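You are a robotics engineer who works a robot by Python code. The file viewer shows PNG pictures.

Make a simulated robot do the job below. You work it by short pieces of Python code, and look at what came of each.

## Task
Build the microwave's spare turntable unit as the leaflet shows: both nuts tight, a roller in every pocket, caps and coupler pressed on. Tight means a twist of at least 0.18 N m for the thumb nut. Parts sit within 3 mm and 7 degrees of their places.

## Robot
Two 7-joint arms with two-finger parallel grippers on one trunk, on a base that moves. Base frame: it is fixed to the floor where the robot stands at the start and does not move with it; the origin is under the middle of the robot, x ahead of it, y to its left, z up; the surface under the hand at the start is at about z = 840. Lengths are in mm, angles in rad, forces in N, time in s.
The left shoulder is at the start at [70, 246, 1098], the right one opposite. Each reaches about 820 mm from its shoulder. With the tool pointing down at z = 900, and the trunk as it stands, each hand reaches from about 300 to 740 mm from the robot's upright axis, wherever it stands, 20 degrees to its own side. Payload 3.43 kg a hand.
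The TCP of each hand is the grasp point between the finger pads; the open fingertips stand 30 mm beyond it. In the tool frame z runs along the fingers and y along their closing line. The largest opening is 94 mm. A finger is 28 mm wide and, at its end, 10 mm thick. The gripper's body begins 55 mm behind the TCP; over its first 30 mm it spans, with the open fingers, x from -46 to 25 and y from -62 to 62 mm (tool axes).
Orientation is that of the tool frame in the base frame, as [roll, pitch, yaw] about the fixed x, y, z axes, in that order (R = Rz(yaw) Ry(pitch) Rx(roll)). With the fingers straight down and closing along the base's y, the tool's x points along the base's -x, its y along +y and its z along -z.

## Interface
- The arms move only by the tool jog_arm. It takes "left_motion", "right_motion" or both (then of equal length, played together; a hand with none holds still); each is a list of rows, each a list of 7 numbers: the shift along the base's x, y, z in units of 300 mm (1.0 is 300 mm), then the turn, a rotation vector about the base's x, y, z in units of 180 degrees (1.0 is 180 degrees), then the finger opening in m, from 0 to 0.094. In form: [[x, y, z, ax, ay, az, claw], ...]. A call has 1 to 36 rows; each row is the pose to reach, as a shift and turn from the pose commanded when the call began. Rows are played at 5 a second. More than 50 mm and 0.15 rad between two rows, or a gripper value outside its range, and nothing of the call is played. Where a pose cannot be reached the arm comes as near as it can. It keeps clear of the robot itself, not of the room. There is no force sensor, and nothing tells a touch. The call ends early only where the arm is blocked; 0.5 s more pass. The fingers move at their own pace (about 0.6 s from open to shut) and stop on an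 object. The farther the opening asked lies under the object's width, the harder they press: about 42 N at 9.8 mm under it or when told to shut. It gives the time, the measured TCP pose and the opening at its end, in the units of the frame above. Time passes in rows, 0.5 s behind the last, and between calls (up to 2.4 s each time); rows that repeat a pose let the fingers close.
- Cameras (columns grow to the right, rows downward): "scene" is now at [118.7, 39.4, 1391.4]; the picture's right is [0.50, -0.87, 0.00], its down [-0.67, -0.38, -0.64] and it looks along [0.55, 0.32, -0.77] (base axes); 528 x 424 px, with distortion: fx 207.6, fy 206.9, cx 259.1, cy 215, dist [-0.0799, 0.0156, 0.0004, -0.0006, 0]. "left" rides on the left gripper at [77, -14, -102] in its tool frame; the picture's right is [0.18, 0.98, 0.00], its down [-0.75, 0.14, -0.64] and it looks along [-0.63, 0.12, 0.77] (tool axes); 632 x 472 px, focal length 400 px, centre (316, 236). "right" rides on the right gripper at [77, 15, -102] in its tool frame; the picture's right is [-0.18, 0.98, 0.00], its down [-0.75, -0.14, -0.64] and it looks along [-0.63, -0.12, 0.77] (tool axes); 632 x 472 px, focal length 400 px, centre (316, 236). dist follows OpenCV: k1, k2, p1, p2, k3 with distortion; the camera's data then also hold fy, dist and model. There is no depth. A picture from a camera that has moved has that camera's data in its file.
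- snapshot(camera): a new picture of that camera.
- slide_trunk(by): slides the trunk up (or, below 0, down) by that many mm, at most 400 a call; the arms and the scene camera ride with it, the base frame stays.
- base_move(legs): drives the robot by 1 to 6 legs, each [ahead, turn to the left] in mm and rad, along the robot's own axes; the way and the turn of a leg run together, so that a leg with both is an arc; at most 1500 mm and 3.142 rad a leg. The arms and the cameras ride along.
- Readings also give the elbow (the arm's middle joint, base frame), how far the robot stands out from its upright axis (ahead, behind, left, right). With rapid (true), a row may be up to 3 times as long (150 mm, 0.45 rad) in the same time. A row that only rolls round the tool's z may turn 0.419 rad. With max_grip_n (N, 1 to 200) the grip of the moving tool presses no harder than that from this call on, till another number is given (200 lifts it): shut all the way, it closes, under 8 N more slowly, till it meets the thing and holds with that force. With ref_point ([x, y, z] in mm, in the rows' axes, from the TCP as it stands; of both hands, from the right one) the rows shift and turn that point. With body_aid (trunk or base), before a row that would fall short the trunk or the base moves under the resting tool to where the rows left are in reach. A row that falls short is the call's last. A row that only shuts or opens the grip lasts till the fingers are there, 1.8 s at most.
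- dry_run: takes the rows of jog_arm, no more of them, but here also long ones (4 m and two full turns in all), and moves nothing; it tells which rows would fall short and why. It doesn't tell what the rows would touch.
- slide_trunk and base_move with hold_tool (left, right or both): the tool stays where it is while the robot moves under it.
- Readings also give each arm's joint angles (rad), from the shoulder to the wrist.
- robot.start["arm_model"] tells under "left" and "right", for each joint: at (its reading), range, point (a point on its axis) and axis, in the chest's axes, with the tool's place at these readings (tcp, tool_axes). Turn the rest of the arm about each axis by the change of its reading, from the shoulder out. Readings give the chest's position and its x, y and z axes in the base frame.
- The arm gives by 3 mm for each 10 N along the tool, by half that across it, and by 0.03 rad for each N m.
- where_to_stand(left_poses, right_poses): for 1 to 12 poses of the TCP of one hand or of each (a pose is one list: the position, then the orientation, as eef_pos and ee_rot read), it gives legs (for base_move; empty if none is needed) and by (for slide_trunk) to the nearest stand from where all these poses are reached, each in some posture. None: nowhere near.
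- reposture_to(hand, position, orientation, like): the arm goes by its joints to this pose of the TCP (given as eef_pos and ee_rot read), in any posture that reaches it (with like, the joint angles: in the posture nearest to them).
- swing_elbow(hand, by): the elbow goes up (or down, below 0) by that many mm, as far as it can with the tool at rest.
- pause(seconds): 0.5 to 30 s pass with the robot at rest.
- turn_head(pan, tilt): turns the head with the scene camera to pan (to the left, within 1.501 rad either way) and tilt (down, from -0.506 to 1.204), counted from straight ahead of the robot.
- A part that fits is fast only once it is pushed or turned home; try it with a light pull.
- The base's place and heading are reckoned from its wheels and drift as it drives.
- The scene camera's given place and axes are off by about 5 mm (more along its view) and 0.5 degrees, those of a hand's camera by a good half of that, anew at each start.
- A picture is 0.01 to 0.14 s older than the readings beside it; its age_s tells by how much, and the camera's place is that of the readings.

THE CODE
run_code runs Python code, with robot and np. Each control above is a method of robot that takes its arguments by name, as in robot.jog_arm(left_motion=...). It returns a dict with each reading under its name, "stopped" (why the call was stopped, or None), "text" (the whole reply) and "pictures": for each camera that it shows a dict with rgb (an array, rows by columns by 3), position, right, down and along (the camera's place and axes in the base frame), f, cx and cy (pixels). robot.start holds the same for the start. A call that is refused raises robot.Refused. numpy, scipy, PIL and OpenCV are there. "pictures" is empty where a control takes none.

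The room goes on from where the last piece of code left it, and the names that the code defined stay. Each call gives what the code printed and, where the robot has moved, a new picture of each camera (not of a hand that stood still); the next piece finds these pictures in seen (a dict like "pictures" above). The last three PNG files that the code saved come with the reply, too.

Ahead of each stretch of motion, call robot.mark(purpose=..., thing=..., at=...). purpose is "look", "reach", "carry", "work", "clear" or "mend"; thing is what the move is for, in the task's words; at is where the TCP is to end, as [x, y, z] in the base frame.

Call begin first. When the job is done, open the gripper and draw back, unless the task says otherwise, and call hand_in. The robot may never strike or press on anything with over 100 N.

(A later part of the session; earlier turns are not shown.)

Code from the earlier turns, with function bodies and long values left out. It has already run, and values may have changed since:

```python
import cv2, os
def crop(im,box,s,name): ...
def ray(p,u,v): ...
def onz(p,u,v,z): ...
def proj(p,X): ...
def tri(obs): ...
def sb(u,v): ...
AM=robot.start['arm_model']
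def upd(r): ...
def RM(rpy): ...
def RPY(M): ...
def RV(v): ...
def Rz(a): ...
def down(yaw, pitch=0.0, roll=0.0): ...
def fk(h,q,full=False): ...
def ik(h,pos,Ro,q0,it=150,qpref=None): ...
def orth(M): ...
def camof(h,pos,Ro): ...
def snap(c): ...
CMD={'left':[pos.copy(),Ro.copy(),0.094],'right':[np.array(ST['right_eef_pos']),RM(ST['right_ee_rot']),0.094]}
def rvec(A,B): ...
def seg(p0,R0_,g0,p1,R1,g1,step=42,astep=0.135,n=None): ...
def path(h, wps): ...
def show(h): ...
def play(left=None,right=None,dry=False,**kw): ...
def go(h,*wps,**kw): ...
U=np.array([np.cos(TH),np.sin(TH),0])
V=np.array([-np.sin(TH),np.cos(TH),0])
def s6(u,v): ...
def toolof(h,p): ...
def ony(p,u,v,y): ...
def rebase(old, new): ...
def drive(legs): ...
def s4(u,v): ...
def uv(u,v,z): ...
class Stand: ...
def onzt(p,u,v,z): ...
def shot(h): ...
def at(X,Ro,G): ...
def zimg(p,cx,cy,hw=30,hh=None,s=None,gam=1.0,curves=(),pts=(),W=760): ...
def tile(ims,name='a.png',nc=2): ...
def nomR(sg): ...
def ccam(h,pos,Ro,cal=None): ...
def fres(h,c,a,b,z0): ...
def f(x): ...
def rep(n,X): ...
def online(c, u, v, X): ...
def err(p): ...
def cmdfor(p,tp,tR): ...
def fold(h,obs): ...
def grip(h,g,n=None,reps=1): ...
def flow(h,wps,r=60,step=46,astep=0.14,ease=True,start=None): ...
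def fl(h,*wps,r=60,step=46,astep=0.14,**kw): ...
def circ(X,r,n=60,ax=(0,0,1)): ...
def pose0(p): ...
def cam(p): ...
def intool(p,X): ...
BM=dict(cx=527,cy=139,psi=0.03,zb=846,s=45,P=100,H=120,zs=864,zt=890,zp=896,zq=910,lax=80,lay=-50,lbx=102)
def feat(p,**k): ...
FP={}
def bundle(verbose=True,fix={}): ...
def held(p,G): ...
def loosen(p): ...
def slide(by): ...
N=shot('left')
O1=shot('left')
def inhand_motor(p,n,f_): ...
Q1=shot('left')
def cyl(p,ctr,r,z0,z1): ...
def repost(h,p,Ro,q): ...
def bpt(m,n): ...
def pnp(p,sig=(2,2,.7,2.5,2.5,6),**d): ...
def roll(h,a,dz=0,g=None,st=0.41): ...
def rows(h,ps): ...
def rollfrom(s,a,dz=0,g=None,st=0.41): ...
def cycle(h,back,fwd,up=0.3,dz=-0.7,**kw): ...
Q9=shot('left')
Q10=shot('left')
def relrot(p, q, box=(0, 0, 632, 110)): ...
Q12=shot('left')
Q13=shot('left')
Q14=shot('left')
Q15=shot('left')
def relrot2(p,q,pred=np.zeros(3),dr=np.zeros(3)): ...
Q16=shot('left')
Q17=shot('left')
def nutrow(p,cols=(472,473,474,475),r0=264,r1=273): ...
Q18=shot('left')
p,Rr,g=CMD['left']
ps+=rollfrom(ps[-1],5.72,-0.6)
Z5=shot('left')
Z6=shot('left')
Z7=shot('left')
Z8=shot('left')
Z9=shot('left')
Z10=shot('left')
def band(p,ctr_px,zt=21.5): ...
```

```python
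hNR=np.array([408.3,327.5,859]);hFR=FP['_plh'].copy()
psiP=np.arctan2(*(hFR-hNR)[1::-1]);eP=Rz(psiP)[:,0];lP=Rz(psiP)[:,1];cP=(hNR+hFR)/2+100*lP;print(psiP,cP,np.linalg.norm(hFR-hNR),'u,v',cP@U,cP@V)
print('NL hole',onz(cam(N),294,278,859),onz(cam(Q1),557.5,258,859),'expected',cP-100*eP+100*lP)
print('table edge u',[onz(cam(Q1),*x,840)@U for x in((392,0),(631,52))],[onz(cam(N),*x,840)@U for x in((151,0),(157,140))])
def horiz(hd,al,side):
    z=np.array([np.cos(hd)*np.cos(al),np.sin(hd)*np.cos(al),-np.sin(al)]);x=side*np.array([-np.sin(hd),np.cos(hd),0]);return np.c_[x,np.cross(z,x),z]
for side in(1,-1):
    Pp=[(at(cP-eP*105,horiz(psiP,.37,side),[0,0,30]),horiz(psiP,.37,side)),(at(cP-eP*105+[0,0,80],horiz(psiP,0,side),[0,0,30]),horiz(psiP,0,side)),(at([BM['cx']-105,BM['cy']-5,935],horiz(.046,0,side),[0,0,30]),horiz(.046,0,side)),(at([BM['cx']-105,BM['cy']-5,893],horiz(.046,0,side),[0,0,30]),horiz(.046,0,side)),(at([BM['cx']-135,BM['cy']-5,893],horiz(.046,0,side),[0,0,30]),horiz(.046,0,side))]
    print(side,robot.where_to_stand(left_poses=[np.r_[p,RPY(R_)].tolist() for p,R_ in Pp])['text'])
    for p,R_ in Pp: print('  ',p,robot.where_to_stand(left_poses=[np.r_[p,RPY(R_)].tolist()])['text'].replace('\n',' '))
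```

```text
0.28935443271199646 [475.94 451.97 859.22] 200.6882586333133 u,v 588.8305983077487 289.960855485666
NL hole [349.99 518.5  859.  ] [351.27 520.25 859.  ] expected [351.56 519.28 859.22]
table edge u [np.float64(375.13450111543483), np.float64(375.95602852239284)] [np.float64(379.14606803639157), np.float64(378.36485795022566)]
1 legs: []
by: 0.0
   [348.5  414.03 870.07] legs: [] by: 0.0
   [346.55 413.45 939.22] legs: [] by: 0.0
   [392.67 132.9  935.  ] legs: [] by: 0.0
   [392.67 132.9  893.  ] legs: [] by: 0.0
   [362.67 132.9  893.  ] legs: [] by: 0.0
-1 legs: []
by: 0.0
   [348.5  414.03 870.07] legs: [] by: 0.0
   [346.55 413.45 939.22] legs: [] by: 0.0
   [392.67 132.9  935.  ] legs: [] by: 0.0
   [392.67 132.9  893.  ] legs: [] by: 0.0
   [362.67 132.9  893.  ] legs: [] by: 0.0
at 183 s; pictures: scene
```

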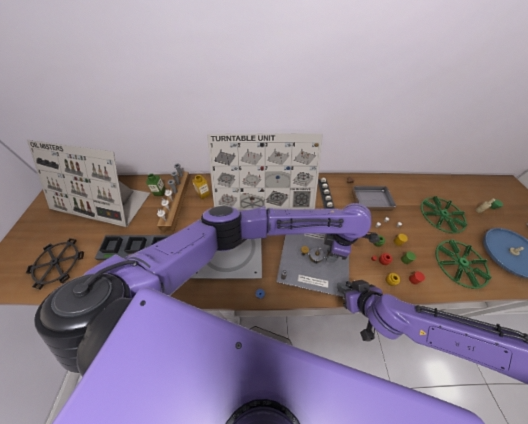

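```python
rg=np.array(AM['left']['range'])
for side in(1,-1):
    print('side',side)
    Pp=[(at(cP-eP*105,horiz(psiP,.37,side),[0,0,30]),horiz(psiP,.37,side)),(at(cP-eP*105+[0,0,80],horiz(psiP,0,side),[0,0,30]),horiz(psiP,0,side)),(at([BM['cx']-105,BM['cy']-5,935],horiz(.046,0,side),[0,0,30]),horiz(.046,0,side)),(at([BM['cx']-105,BM['cy']-5,893],horiz(.046,0,side),[0,0,30]),horiz(.046,0,side))]
    for q0 in([0.6,1.0,1.0,2.1,-1.5,-1.,1.],[0.6,1.0,1.0,2.1,1.5,1.,-1.],[0.6,1.0,1.0,2.1,1.5,-1.,1.],[0.6,1.0,1.0,2.1,-1.5,1.,1.]):
        q=np.array(q0)
        for p,R_ in Pp:
            q,e=ik('left',p,R_,q);print('   ',q,'%.3f'%e,fk('left',q,True)[2][3])
        print()
print(onz(cam(N),128,40,100),onz(cam(N),128,40,300),onz(cam(O1),45,45,300))
tile([zimg(N,85,90,90,gam=.6),zimg(O1,60,110,100,gam=.6)],'c.png')
```

```text
side 1
    [ 1.44 -0.31  0.25  2.26 -1.27 -2.66  2.98] 0.000 [ 411.65  358.96 1180.61]
    [ 1.54 -0.38  0.22  2.3  -0.72 -2.58  2.98] 0.605 [ 407.77  339.89 1205.85]
    [ 1.62 -0.38  0.52  1.75 -0.62 -2.84  2.91] 0.994 [ 406.24  332.36 1229.49]
    [ 1.43 -0.38  0.33  1.65 -0.48 -2.84  2.98] 1.229 [ 400.82  337.26 1178.06]

    [ 1.46 -0.38  0.23  2.26 -0.2   2.55 -2.25] 0.000 [ 404.15  339.75 1186.54]
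    [ 1.49 -0.38  0.18  2.27 -0.06  2.84 -2.3 ] 0.372 [ 405.87  340.94 1191.82]
    [ 1.62 -0.38  0.53  1.76 -0.35  2.84 -2.98] 0.727 [ 406.19  332.05 1231.82]
    [ 1.43 -0.38  0.38  1.65 -0.4   2.84 -2.98] 0.788 [ 400.7   335.98 1180.22]

    [-0.05  0.92  1.73  2.26  2.78 -2.09  1.02] 0.000 [ 157.47  681.45 1044.87]
    [-0.06  0.91  1.69  2.26  2.52 -2.3   1.07] 0.000 [ 154.06  678.82 1041.99]
    [ 0.26  0.08  1.55  1.66  2.55 -2.1   0.71] 0.000 [223.36 458.31 962.01]
    [ 0.24  0.06  1.54  1.52  2.52 -2.07  0.82] 0.000 [216.58 452.88 960.56]

    [ 0.38  0.91  1.31  2.26 -1.82  2.41  2.65] 0.000 [ 228.53  675.06 1053.92]
    [ 0.17  0.91  1.47  2.26 -2.4   2.54  2.37] 0.000 [ 193.44  676.82 1044.68]
    [ 0.43  0.06  1.4   1.66 -2.01  2.33  2.33] 0.000 [265.16 451.57 976.8 ]
    [ 0.44  0.03  1.34  1.52 -1.96  2.34  2.46] 0.000 [265.31 443.19 977.54]

side -1
    [ 2.36  2.55 -0.68  2.26 -1.8   1.4  -0.27] 0.000 [  -1.2   624.63 1049.19]
    [ 2.34  2.55 -0.71  2.26 -2.27  1.52 -0.17] 0.000 [  -6.83  624.47 1053.56]
    [ 2.95  2.55 -1.31  1.87 -2.1   1.66 -0.64] 0.807 [115.56 609.57 990.9 ]
    [ 2.95  2.55 -1.31  1.75 -2.12  1.66 -0.53] 0.843 [115.72 609.6  990.89]

    [ 0.65  0.83  1.04  2.26 -1.88  2.68 -0.58] 0.000 [ 277.19  659.07 1063.99]
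    [ 0.3   0.9   1.34  2.26 -2.49  2.72 -0.9 ] 0.000 [ 215.34  673.16 1046.94]
    [ 0.59  0.02  1.26  1.66 -2.02  2.59 -0.93] 0.000 [303.07 438.39 997.97]
    [ 0.61 -0.02  1.17  1.52 -1.94  2.61 -0.8 ] 0.000 [ 303.82  425.88 1000.31]

    [ 0.03  0.93  1.66  2.26  2.84 -2.15 -2.08] 0.000 [ 169.87  681.56 1045.89]
    [ 0.01  0.91  1.63  2.26  2.59 -2.37 -2.02] 0.000 [ 165.83  678.71 1042.49]
    [ 0.31  0.08  1.5   1.66  2.64 -2.17 -2.37] 0.000 [237.2  456.7  966.07]
    [ 0.29  0.06  1.49  1.52  2.62 -2.14 -2.27] 0.000 [229.68 451.2  964.09]

    [ 0.33  0.92  1.36  2.26 -1.81  2.37 -0.48] 0.000 [ 219.76  676.79 1052.36]
    [ 0.14  0.91  1.5   2.26 -2.38  2.51 -0.74] 0.000 [ 187.9   677.35 1044.09]
    [ 0.39  0.07  1.43  1.66 -2.01  2.28 -0.79] 0.000 [256.34 453.46 973.03]
    [ 0.4   0.04  1.38  1.52 -1.97  2.28 -0.66] 0.000 [256.65 445.62 973.72]

[-52.99 219.24 100.  ] [ 12.71 326.89 300.  ] [-40.74 362.65 300.  ]
at 183 s; pictures: c.png
```

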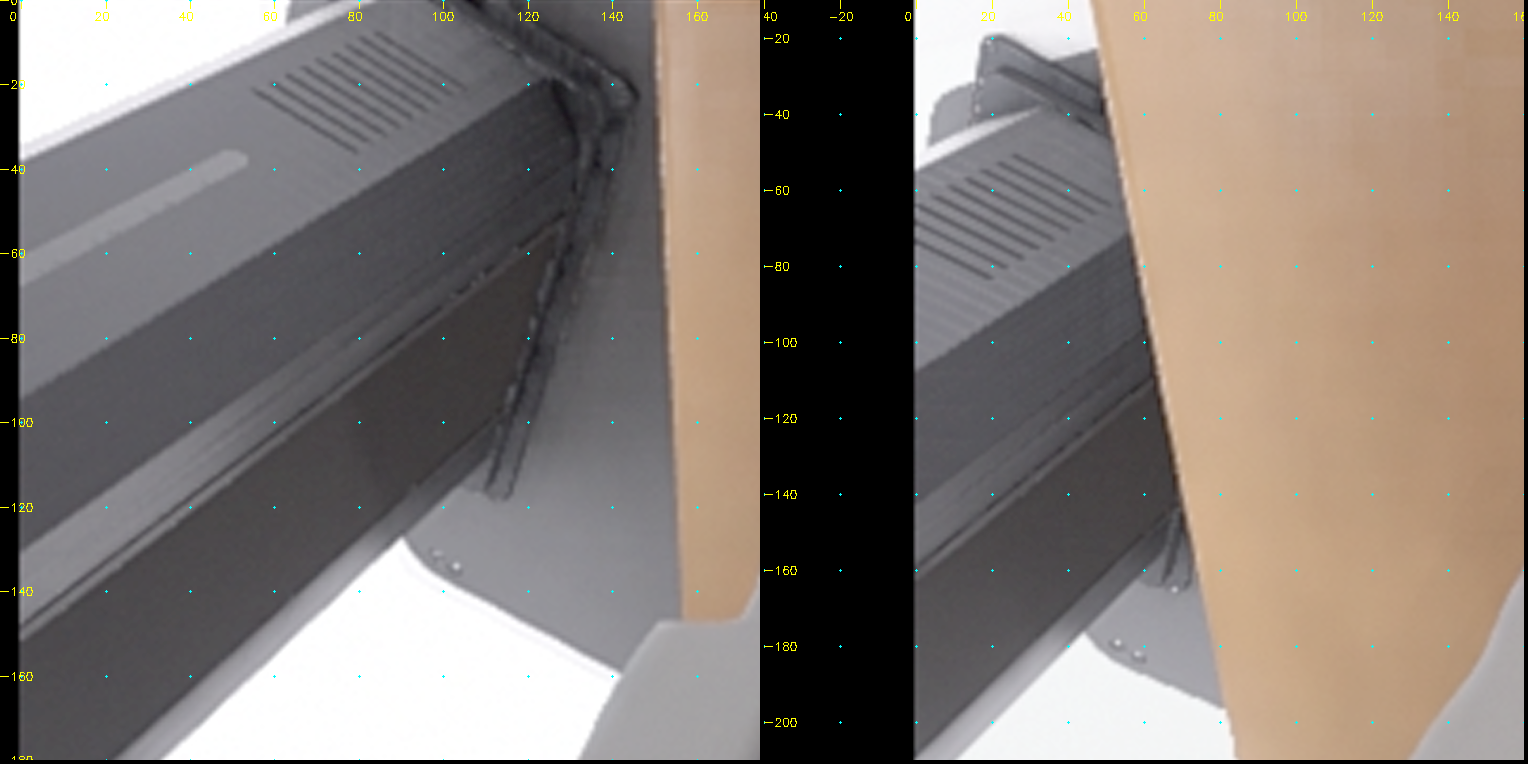

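```python
PT=0.08
def platehands(c,psi,gap):
    # c: plate centre (mid thickness); gap: clearance of the fingers' side faces from the edges
    l=Rz(psi)[:,1];RL=down(psi-np.pi/2,PT);RR=down(psi-np.pi/2,-PT)
    return (at(c+l*(120+gap),RL,[-13.7,0,19]),RL),(at(c-l*(120+gap),RR,[13.7,0,19]),RR)
cP0=np.array([475.4,451.8,858.0])
(pl,RL),(pr,RR)=platehands(cP0,psiP,10);print(pl,pr)
p0,Rr,g=CMD['left'];yl=np.arctan2(-Rr[1,0],-Rr[0,0]);print('left yaw',yl)
psL=[(p0,Rr,0.034)]
psL+=flow('left',[dict(p=p0+[0,0,68],R=down(-4.5),r=25),dict(p=[490,350,980],R=down(-2.9),g=.07,r=100),dict(p=pl+[0,0,70],R=RL,g=.094,r=30),dict(p=pl)],start=psL[-1])
p0,Rr,g=CMD['right']
psR=[(p0,Rr,0.0)]+[(p0,Rr,0.04)]*3
psR+=flow('right',[dict(p=p0+[5,0,85],R=down(0.4,0.3),g=.05,r=30),dict(p=[490,150,985],R=down(-0.5,0.05),g=.08,r=60),dict(p=pr+[0,0,95],R=RR,g=.094,r=35),dict(p=pr)],start=psR[-1],step=30,astep=.1)
print(len(psL),len(psR))
n=max(len(psL),len(psR));print([round(float(np.linalg.norm(psL[min(i,len(psL)-1)][0]-psR[min(i,len(psR)-1)][0]))) for i in range(n)])
play(left=psL,right=psR,dry=True)
cB=np.array([BM['cx'],BM['cy'],BM['zp']+1])
for c_,ps_ in((cP0+[0,0,90],psiP),(cB+[0,0,55],BM['psi']),(cB,BM['psi'])):
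    (a,Ra),(b,Rb)=platehands(c_,ps_,-4)
    print(ik('left',a,Ra,[1.4,1.2,1.2,2.2,-1.4,-1.4,0]),ik('right',b,Rb,[1.6,0.3,1.2,1.5,1,1.5,-1]))
```

```text
[433.98 590.94 875.84] [516.82 312.66 875.84]
left yaw 1.5431853071795867
29 28
[124, 129, 144, 157, 160, 161, 169, 174, 179, 184, 190, 196, 202, 209, 215, 221, 225, 229, 232, 233, 234, 236, 237, 239, 247, 269, 291, 291, 290]
29 rows; every row is in reach
(array([ 1.56,  1.71,  1.29,  2.26, -1.26, -1.53, -0.22]), np.float64(2.2544748188535294e-06)) (array([ 1.52, -0.04,  1.37,  1.34,  1.15,  1.55, -0.99]), np.float64(4.0256445872311066e-05))
(array([ 1.54,  0.6 ,  1.36,  1.85, -1.2 , -1.52,  0.24]), np.float64(4.8660250756365555e-06)) (array([ 1.65,  0.89,  1.23,  1.86,  1.17,  1.46, -1.15]), np.float64(2.8599257660502252e-06))
(array([ 1.44,  0.57,  1.32,  1.79, -1.33, -1.42,  0.19]), np.float64(4.592279386457425e-06)) (array([ 1.53,  0.85,  1.21,  1.79,  1.13,  1.34, -1.11]), np.float64(2.599146457527691e-06))
at 183 s; pictures: scene
```

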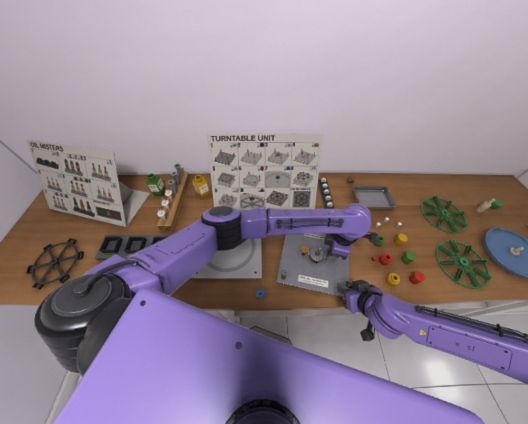

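```python
psR=[psR[0]]*3+psR
robot.mark(purpose='reach',thing='floor plate',at=pl.tolist())
play(left=psL,right=psR)
PL1=shot('left');PR1=shot('right')
def platepts(c,psi):
    M=Rz(psi);d={'ctr':np.array([c[0],c[1],c[2]+1])}
    for a,sx in(('F',1),('N',-1)):
        for b,sy in(('L',1),('R',-1)):
            d['h'+a+b]=c+M@[100*sx,100*sy,1];d['c'+a+b]=c+M@[120*sx,120*sy,1]
    return d
def ploutline(p,c,psi):
    d=platepts(c,psi);cm=cam(p)
    E_=[np.linspace(d[a],d[b],30) for a,b in(('cFL','cNL'),('cFR','cNR'))]
    cv=[proj(cm,e) for e in E_]+[proj(cm,circ(d[k],3.7)) for k in('hFL','hNL','hFR','hNR') if (d[k]-cm['position'])@cm['along']>20]
    return cv
tile([zimg(p,316,170,316,170,s=2.4,curves=ploutline(p,cP0,psiP)) for p in(PL1,PR1)],'c.png',1)
```

```text
left at [434.9 588.6 876.1] err [ 0.92 -2.34  0.26] roterr(mrad) [-2.42 -2.38  1.98] w 91.7 q [1.11, 1.599, 1.438, 2.11, -1.517, -1.171, -0.337] elbow [184.8, 759.8, 1232.8] t 190.1
right at [516.2 313.9 874.8] err [-0.62  1.24 -1.04] roterr(mrad) [-0.74  2.48  2.06] w 92.9 q [1.325, -0.052, 1.314, 1.225, 1.056, 1.421, -1.009] elbow [403.0, 3.1, 1170.8] t 190.1
70 left cam in tool(read) [  78.73  -13.03 -102.4 ] [0.78 3.76 4.63] (cmd) [  76.5   -13.14 -102.2 ] [-0.97  0.77  2.78]
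71 right cam in tool(read) [  77.93   15.83 -103.65] [-0.05 -0.82 -0.39] (cmd) [  79.23   15.73 -102.45] [ 2.69 -0.82 -2.24]
at 190 s; pictures: scene, right, left, c.png
```

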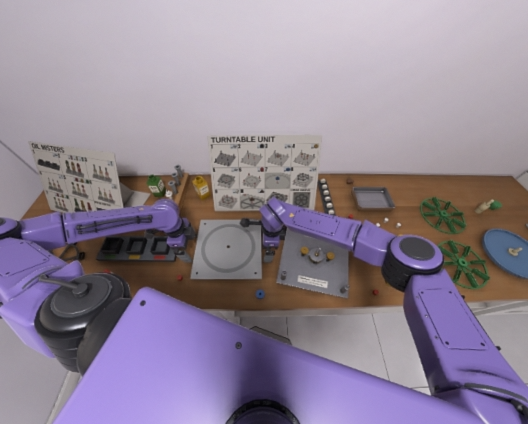

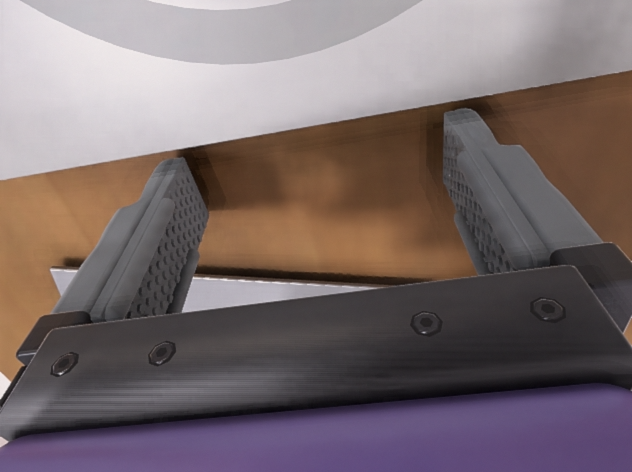

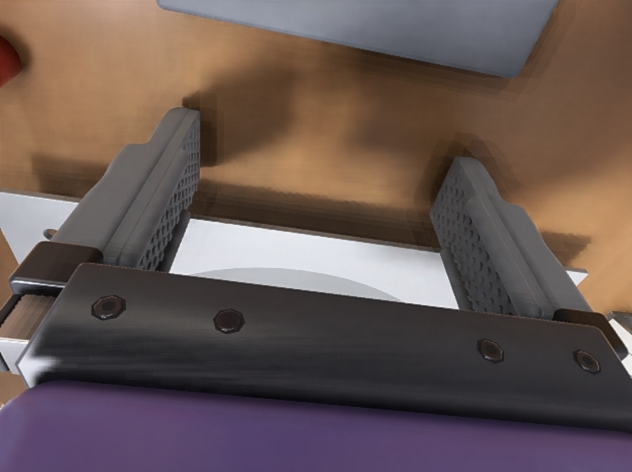

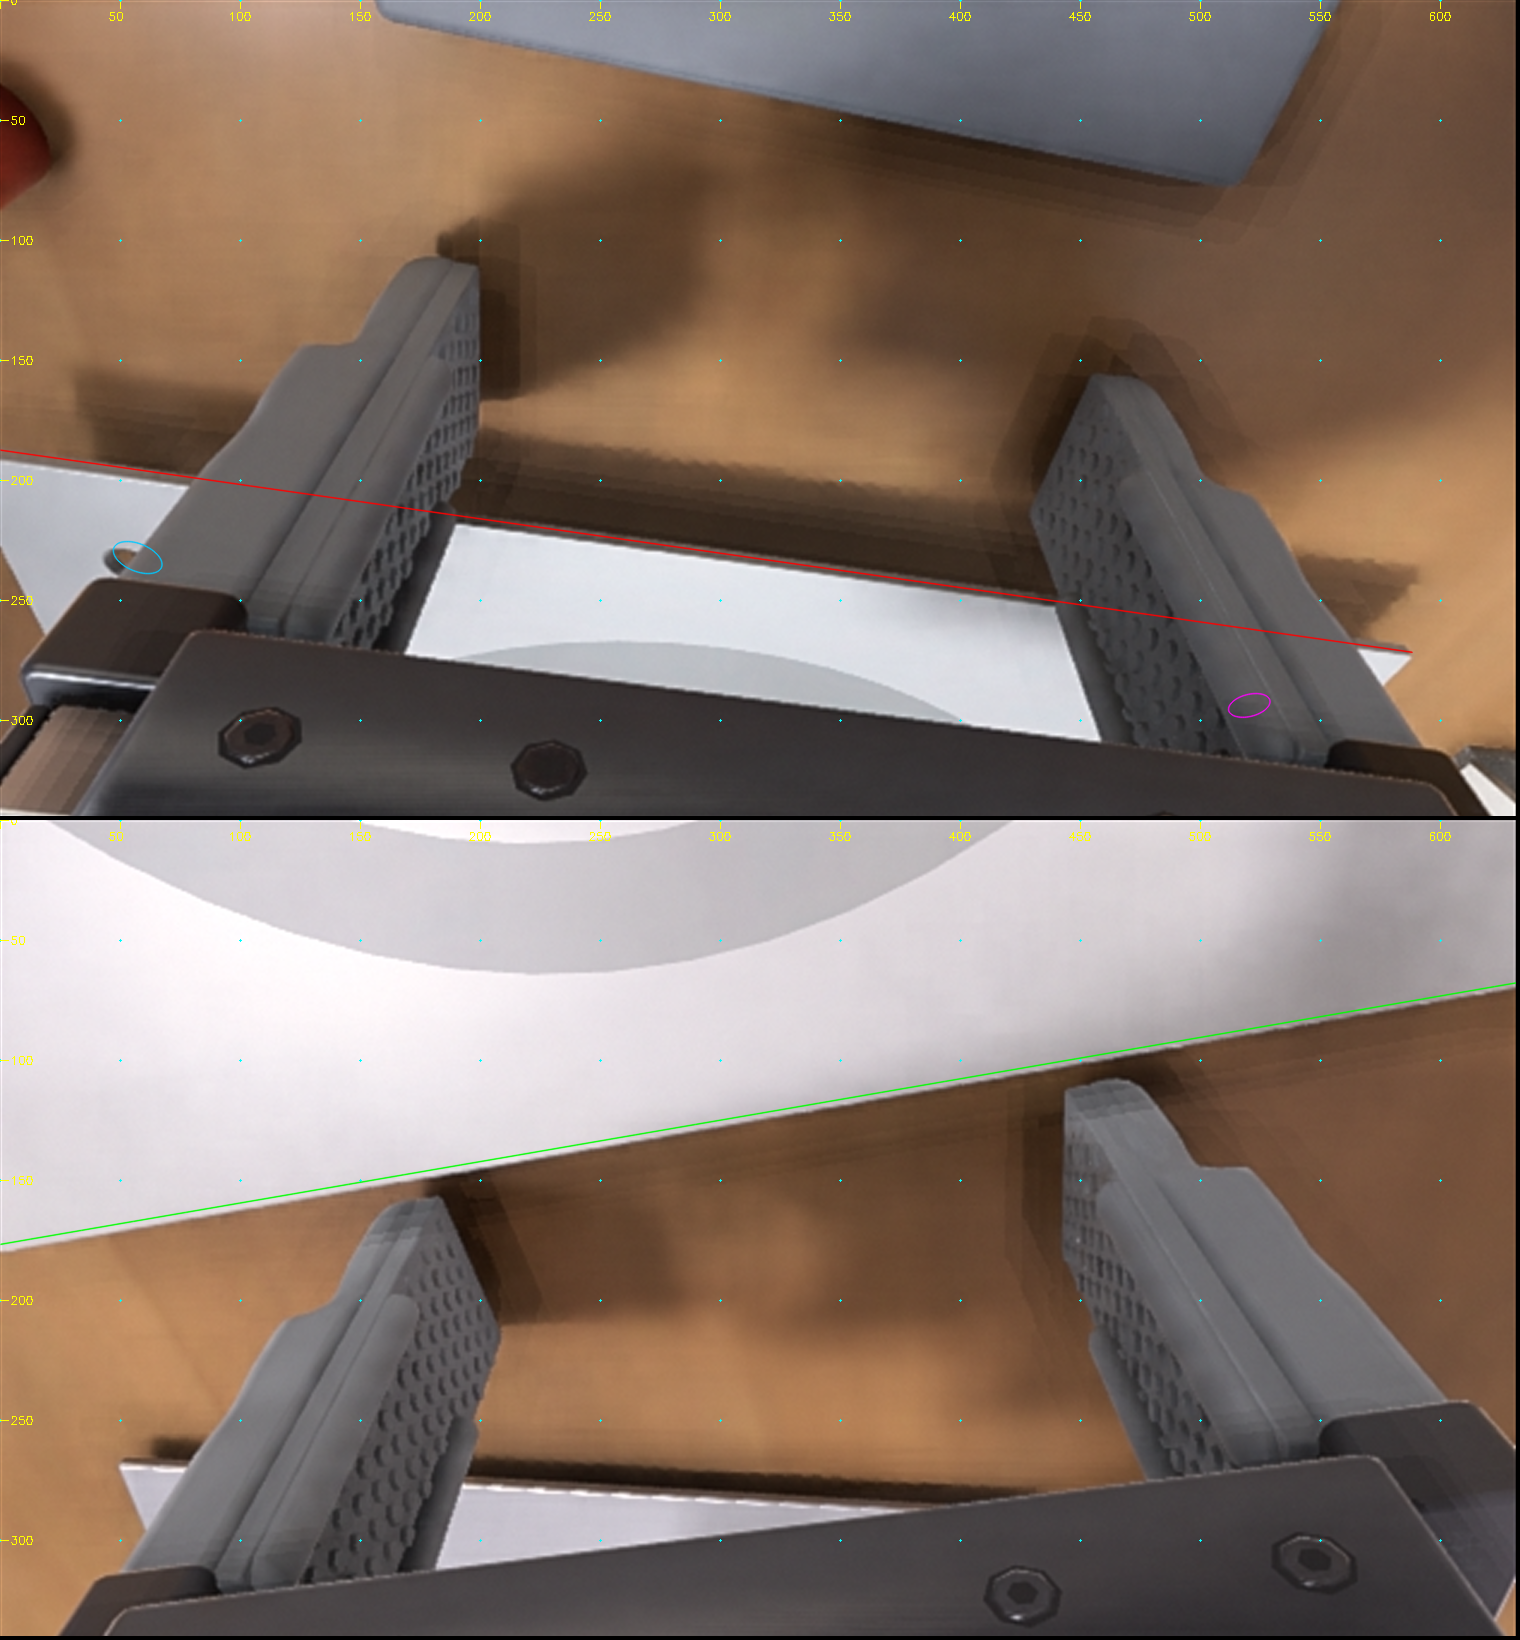

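```python
cP1=cP0-lP*0.9;SQ=-4.0
def both(seq,**kw):
    # seq: list of (centre, psi, gap)
    H=[platehands(*s) for s in seq]
    return play(left=[(a[0],a[1],0.094) for a,b in H],right=[(b[0],b[1],0.094) for a,b in H],**kw)
both([(cP1,psiP,g_) for g_ in(5,1.5,-1,-2.5,SQ,SQ)])
PL2=shot('left');PR2=shot('right')
tile([zimg(p,316,170,316,170,s=2.4,curves=ploutline(p,cP1,psiP)) for p in(PL2,PR2)],'c.png',1)
```

```text
left at [436.5 579.6 876.6] err [-1.73  2.94  0.76] roterr(mrad) [10.32  0.37  0.04] w 91.7 q [1.117, 1.573, 1.436, 2.119, -1.531, -1.196, -0.286] elbow [191.1, 757.5, 1232.4] t 191.4
right at [514.5 322.5 876.4] err [ 1.41 -2.72  0.56] roterr(mrad) [-7.73  1.43  1.12] w 93.1 q [1.321, -0.084, 1.312, 1.196, 1.054, 1.428, -1.007] elbow [399.8, 10.6, 1170.9] t 191.4
72 left cam in tool(read) [  78.72  -13.6  -101.29] [ 0.45 -1.02 -1.58] (cmd) [  80.95  -14.67 -103.05] [-2.14  8.97 -1.41]
73 right cam in tool(read) [  77.25   15.44 -100.89] [-0.45  0.27  0.19] (cmd) [  75.02   16.32 -101.08] [ 3.2  -6.74 -0.64]
at 191 s; pictures: scene, right, left, c.png
```

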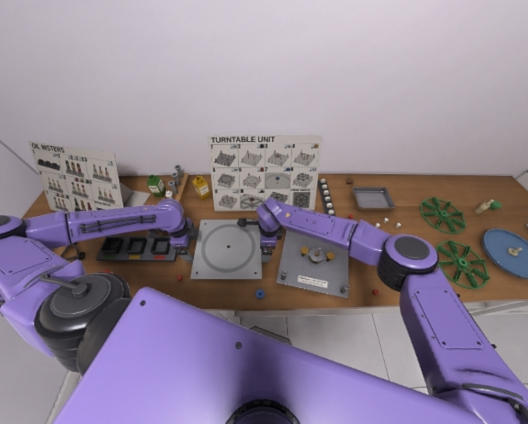

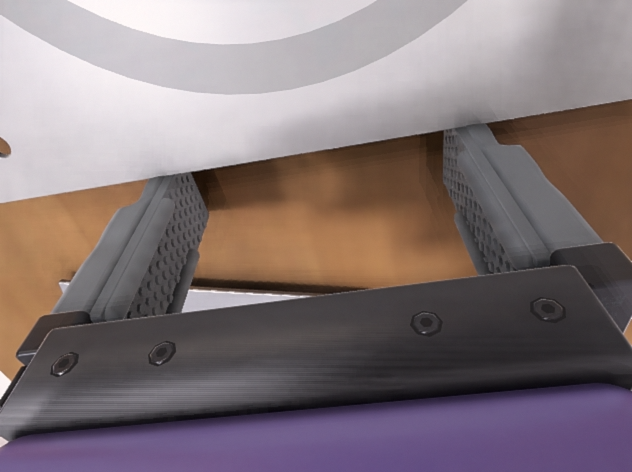

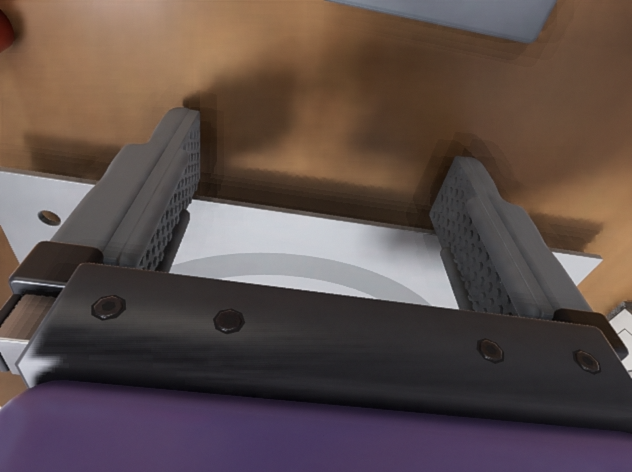

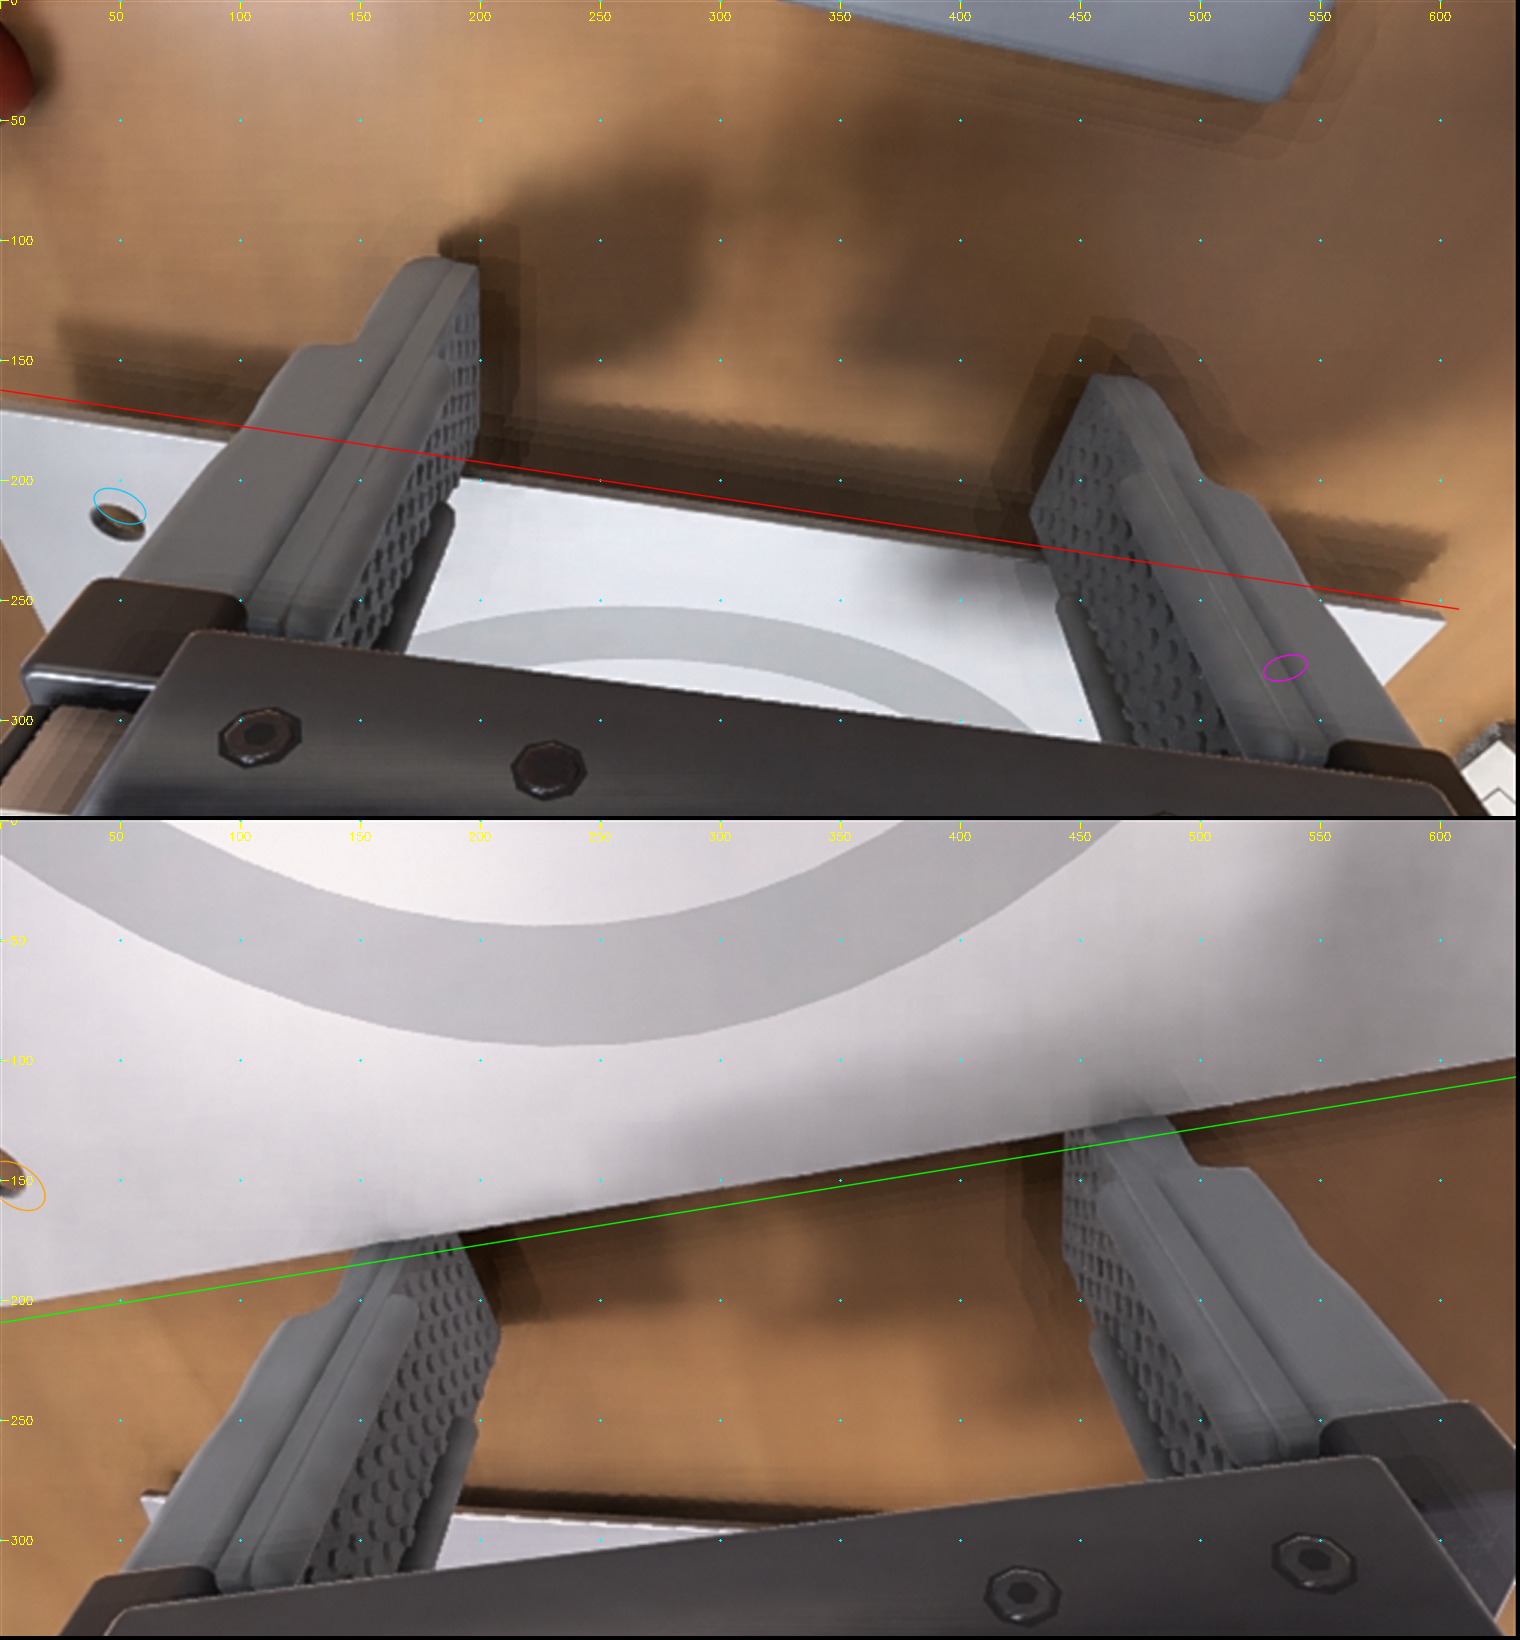

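```python
robot.mark(purpose='carry',thing='floor plate',at=platehands(cB,BM['psi'],SQ)[0][0].tolist())
both([(cP1+[0,0,z_],psiP,SQ) for z_ in(2,6,10)])
PL3=shot('left');PR3=shot('right')
tile([zimg(PL2,49,217,22,W=380),zimg(PL3,49,217,22,W=380),zimg(PL2,592,262,22,W=380),zimg(PL3,592,262,22,W=380),zimg(PR2,180,176,22,W=380),zimg(PR3,180,176,22,W=380),zimg(PR2,465,126,22,W=380),zimg(PR3,465,126,22,W=380)],'c.png',4)
```

```text
left at [437.1 580.3 883.8] err [-1.13  3.64 -2.04] roterr(mrad) [12.63  3.15  1.89] w 91.7 q [1.133, 1.587, 1.445, 2.138, -1.513, -1.227, -0.274] elbow [189.2, 758.4, 1234.8] t 192.6
right at [515.5 322.3 883.7] err [ 2.41 -2.92 -2.14] roterr(mrad) [-15.11  -1.82   2.04] w 93.1 q [1.34, -0.084, 1.314, 1.208, 1.058, 1.445, -1.007] elbow [401.6, 13.9, 1175.1] t 192.6
74 left cam in tool(read) [  78.71  -14.03 -101.71] [-0.97  1.49 -0.96] (cmd) [  81.31  -14.29 -100.98] [-1.7  14.49 -2.79]
75 right cam in tool(read) [  77.93   15.09 -102.89] [ 1.53  0.52 -1.83] (cmd) [ 75.85  16.71 -99.81] [  4.27 -14.48  -3.64]
at 193 s; pictures: scene, right, left, c.png
```

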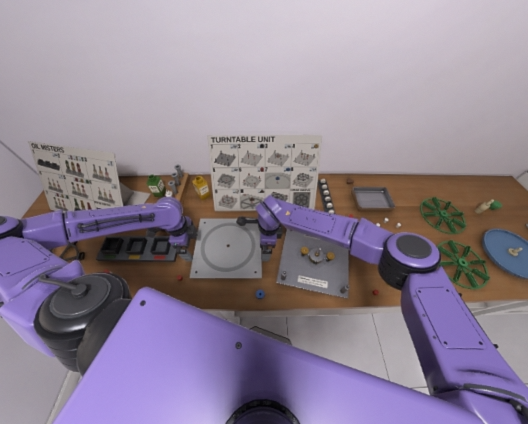

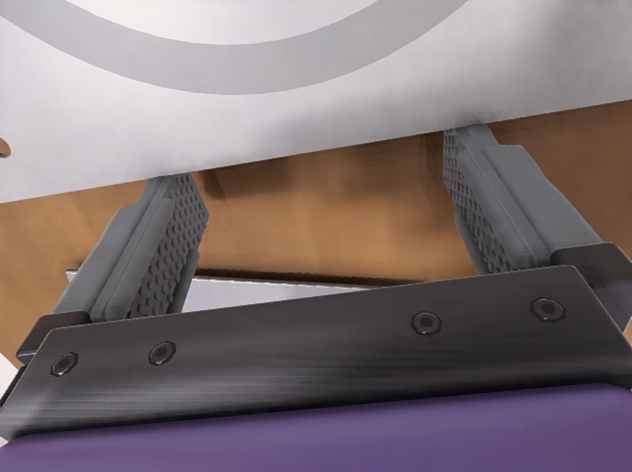

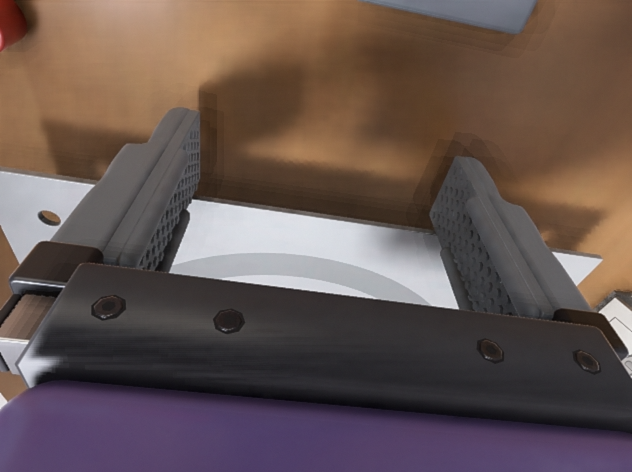

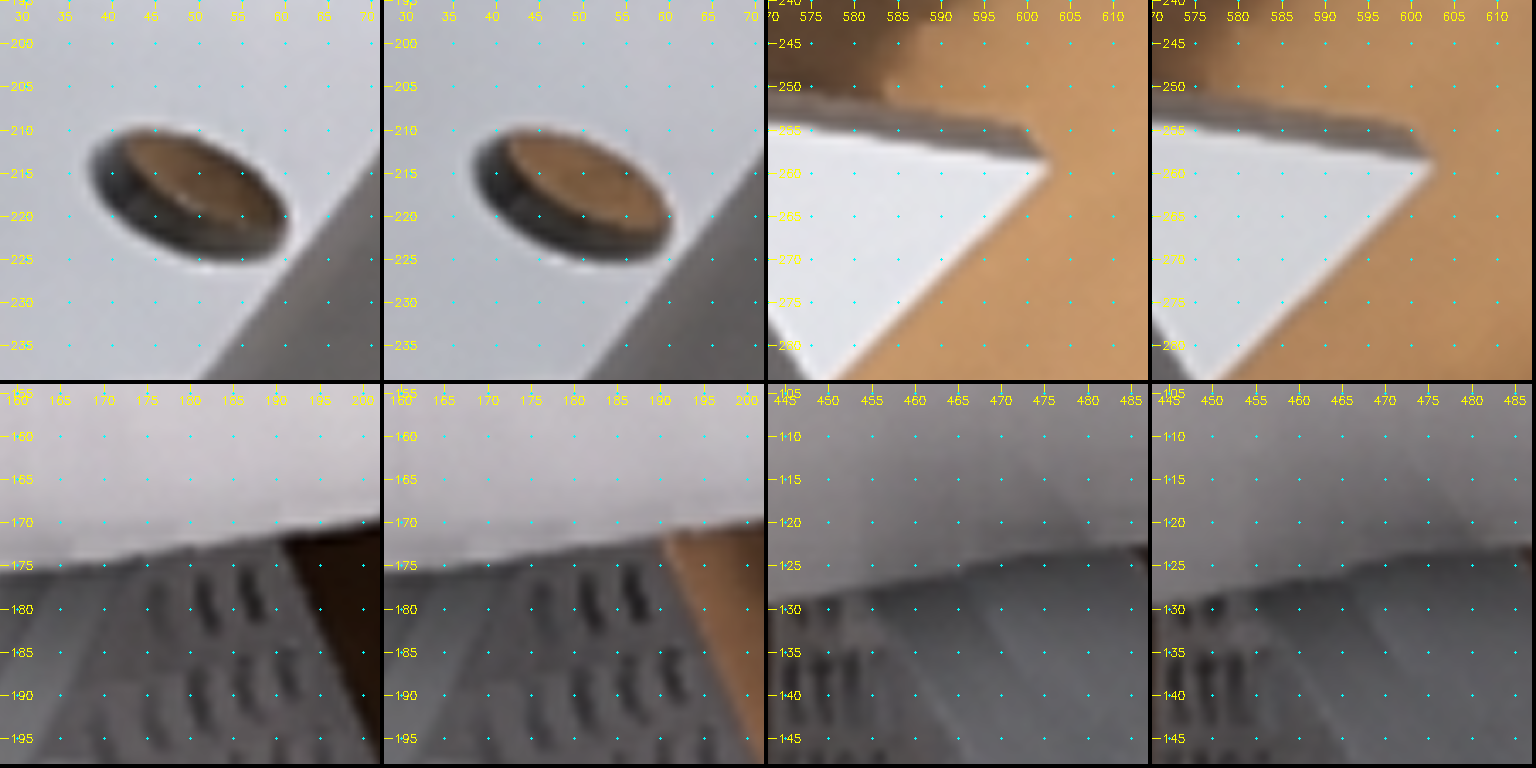

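```python
st=(cP1+[0,0,10],Rz(psiP),0)
cA_=np.array([BM['cx'],BM['cy'],934.])
cs=flow('left',[dict(p=cP1+[0,0,92],r=30),dict(p=cA_+[0,0,16],R=Rz(BM['psi']),r=14),dict(p=cA_)],step=20,astep=.05,start=st)
# soften the start and the end
cs=[((st[0]*2+cs[0][0])/3+0,Rz(psiP),0)]+cs
seq=[(c_,np.arctan2(R_[1,0],R_[0,0]),SQ) for c_,R_,_ in cs];print(len(seq))
both(seq,dry=True)
both(seq)
PL4=shot('left');PR4=shot('right')
tile([zimg(p,316,170,316,170,s=2.4) for p in(PL4,PR4)],'c.png',1)
```

```text
23
23 rows; every row is in reach
left at [521.2 275.3 951.1] err [-0.42  4.98 -0.74] roterr(mrad) [9.59 9.02 0.64] w 91.8 q [1.311, 0.623, 1.562, 1.843, -1.283, -1.689, 0.278] elbow [403.7, 598.8, 1181.4] t 197.8
right at [534.3   3.3 950.4] err [ 0.64 -4.94 -1.44] roterr(mrad) [-9.78 -5.04 -0.06] w 93.0 q [1.557, 0.897, 1.29, 1.847, 1.101, 1.466, -1.148] elbow [310.0, -243.1, 1233.3] t 197.8
76 left cam in tool(read) [  77.75  -14.29 -100.97] [-0.86  2.35 -0.48] (cmd) [  81.76  -13.72 -101.51] [ 7.63 12.34 -1.79]
77 right cam in tool(read) [  79.2    15.   -101.44] [-2.42  2.32 -1.16] (cmd) [ 75.15  14.92 -99.67] [-6.98 -7.68 -1.48]
at 198 s; pictures: scene, right, left, c.png
```

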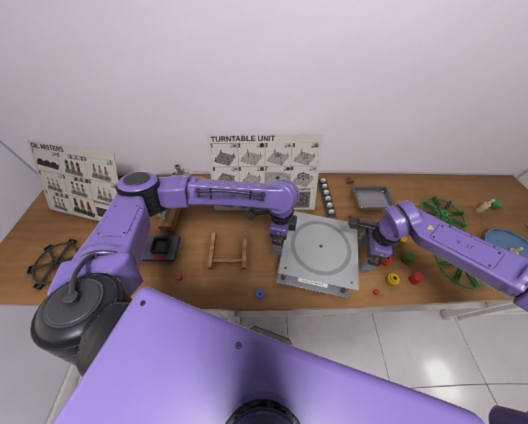

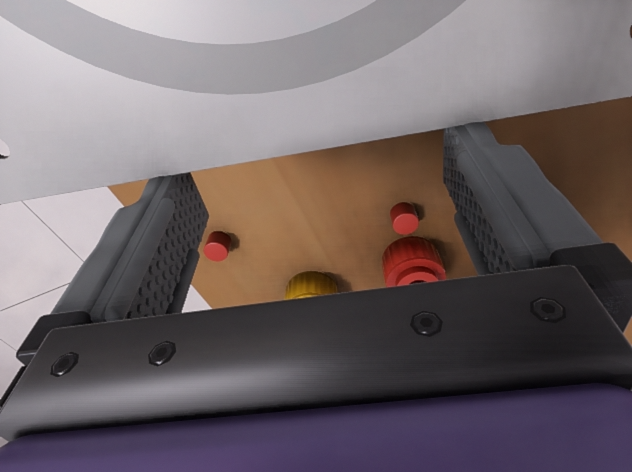

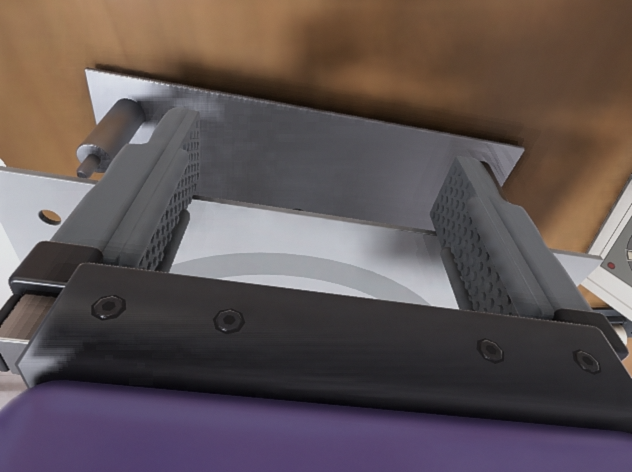

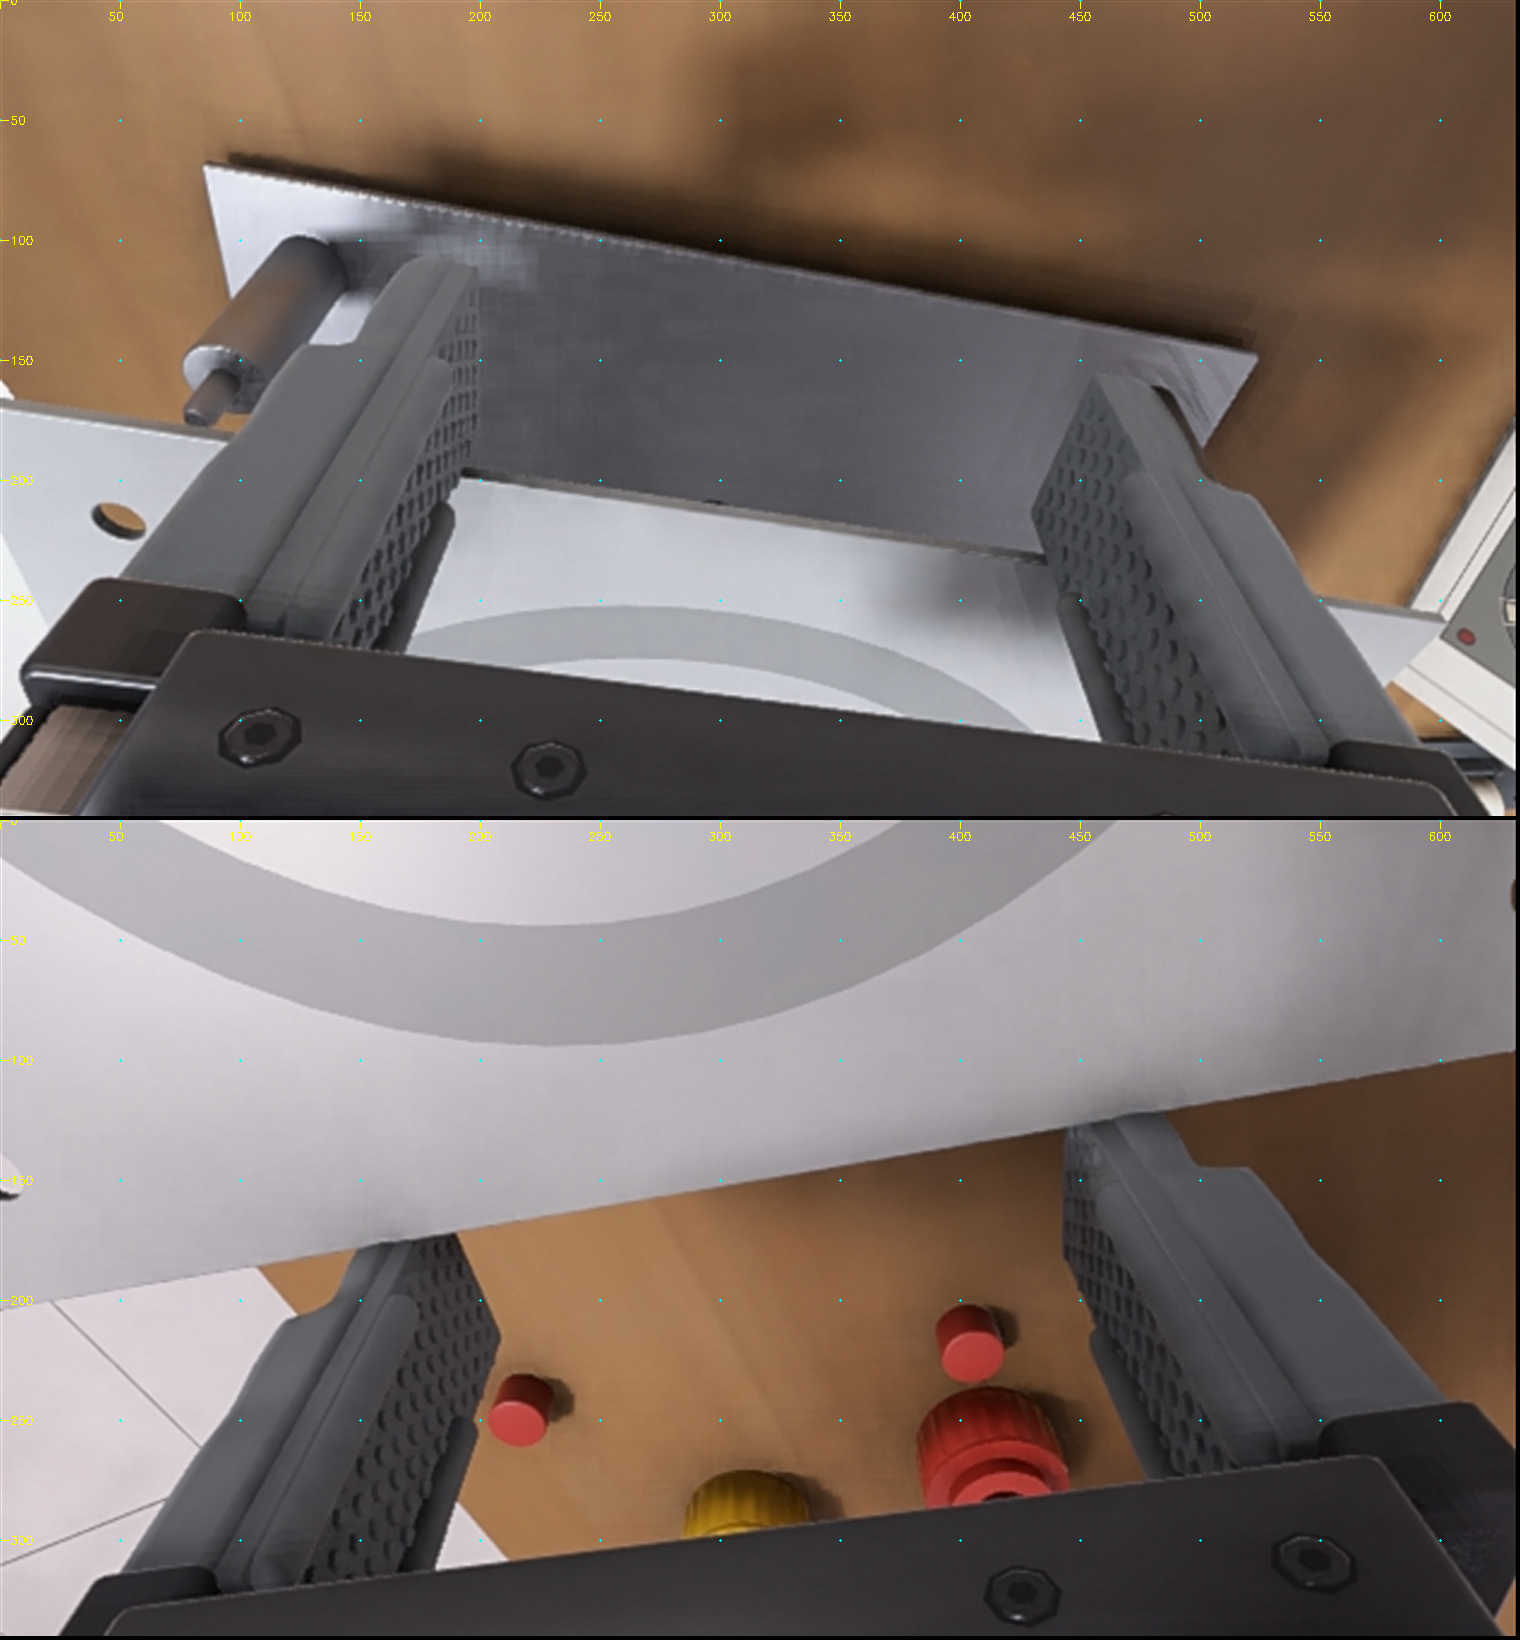

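```python
tile([zimg(PL4,86,70,12,W=380),zimg(PL4,522,149,12,W=380),zimg(PL4,90,162,20,W=380),zimg(PL4,49,217,16,W=380),zimg(PL4,596,259,14,W=380),zimg(PL4,15,171,15,W=380),zimg(PL4,205,201,12,W=380),zimg(PL4,420,232,12,W=380),zimg(PR4,8,150,14,W=380),zimg(PR4,626,32,14,W=380),zimg(PR4,12,202,12,W=380),zimg(PR4,620,98,12,W=380)],'c.png',4)
```

```text
at 198 s; pictures: c.png
```

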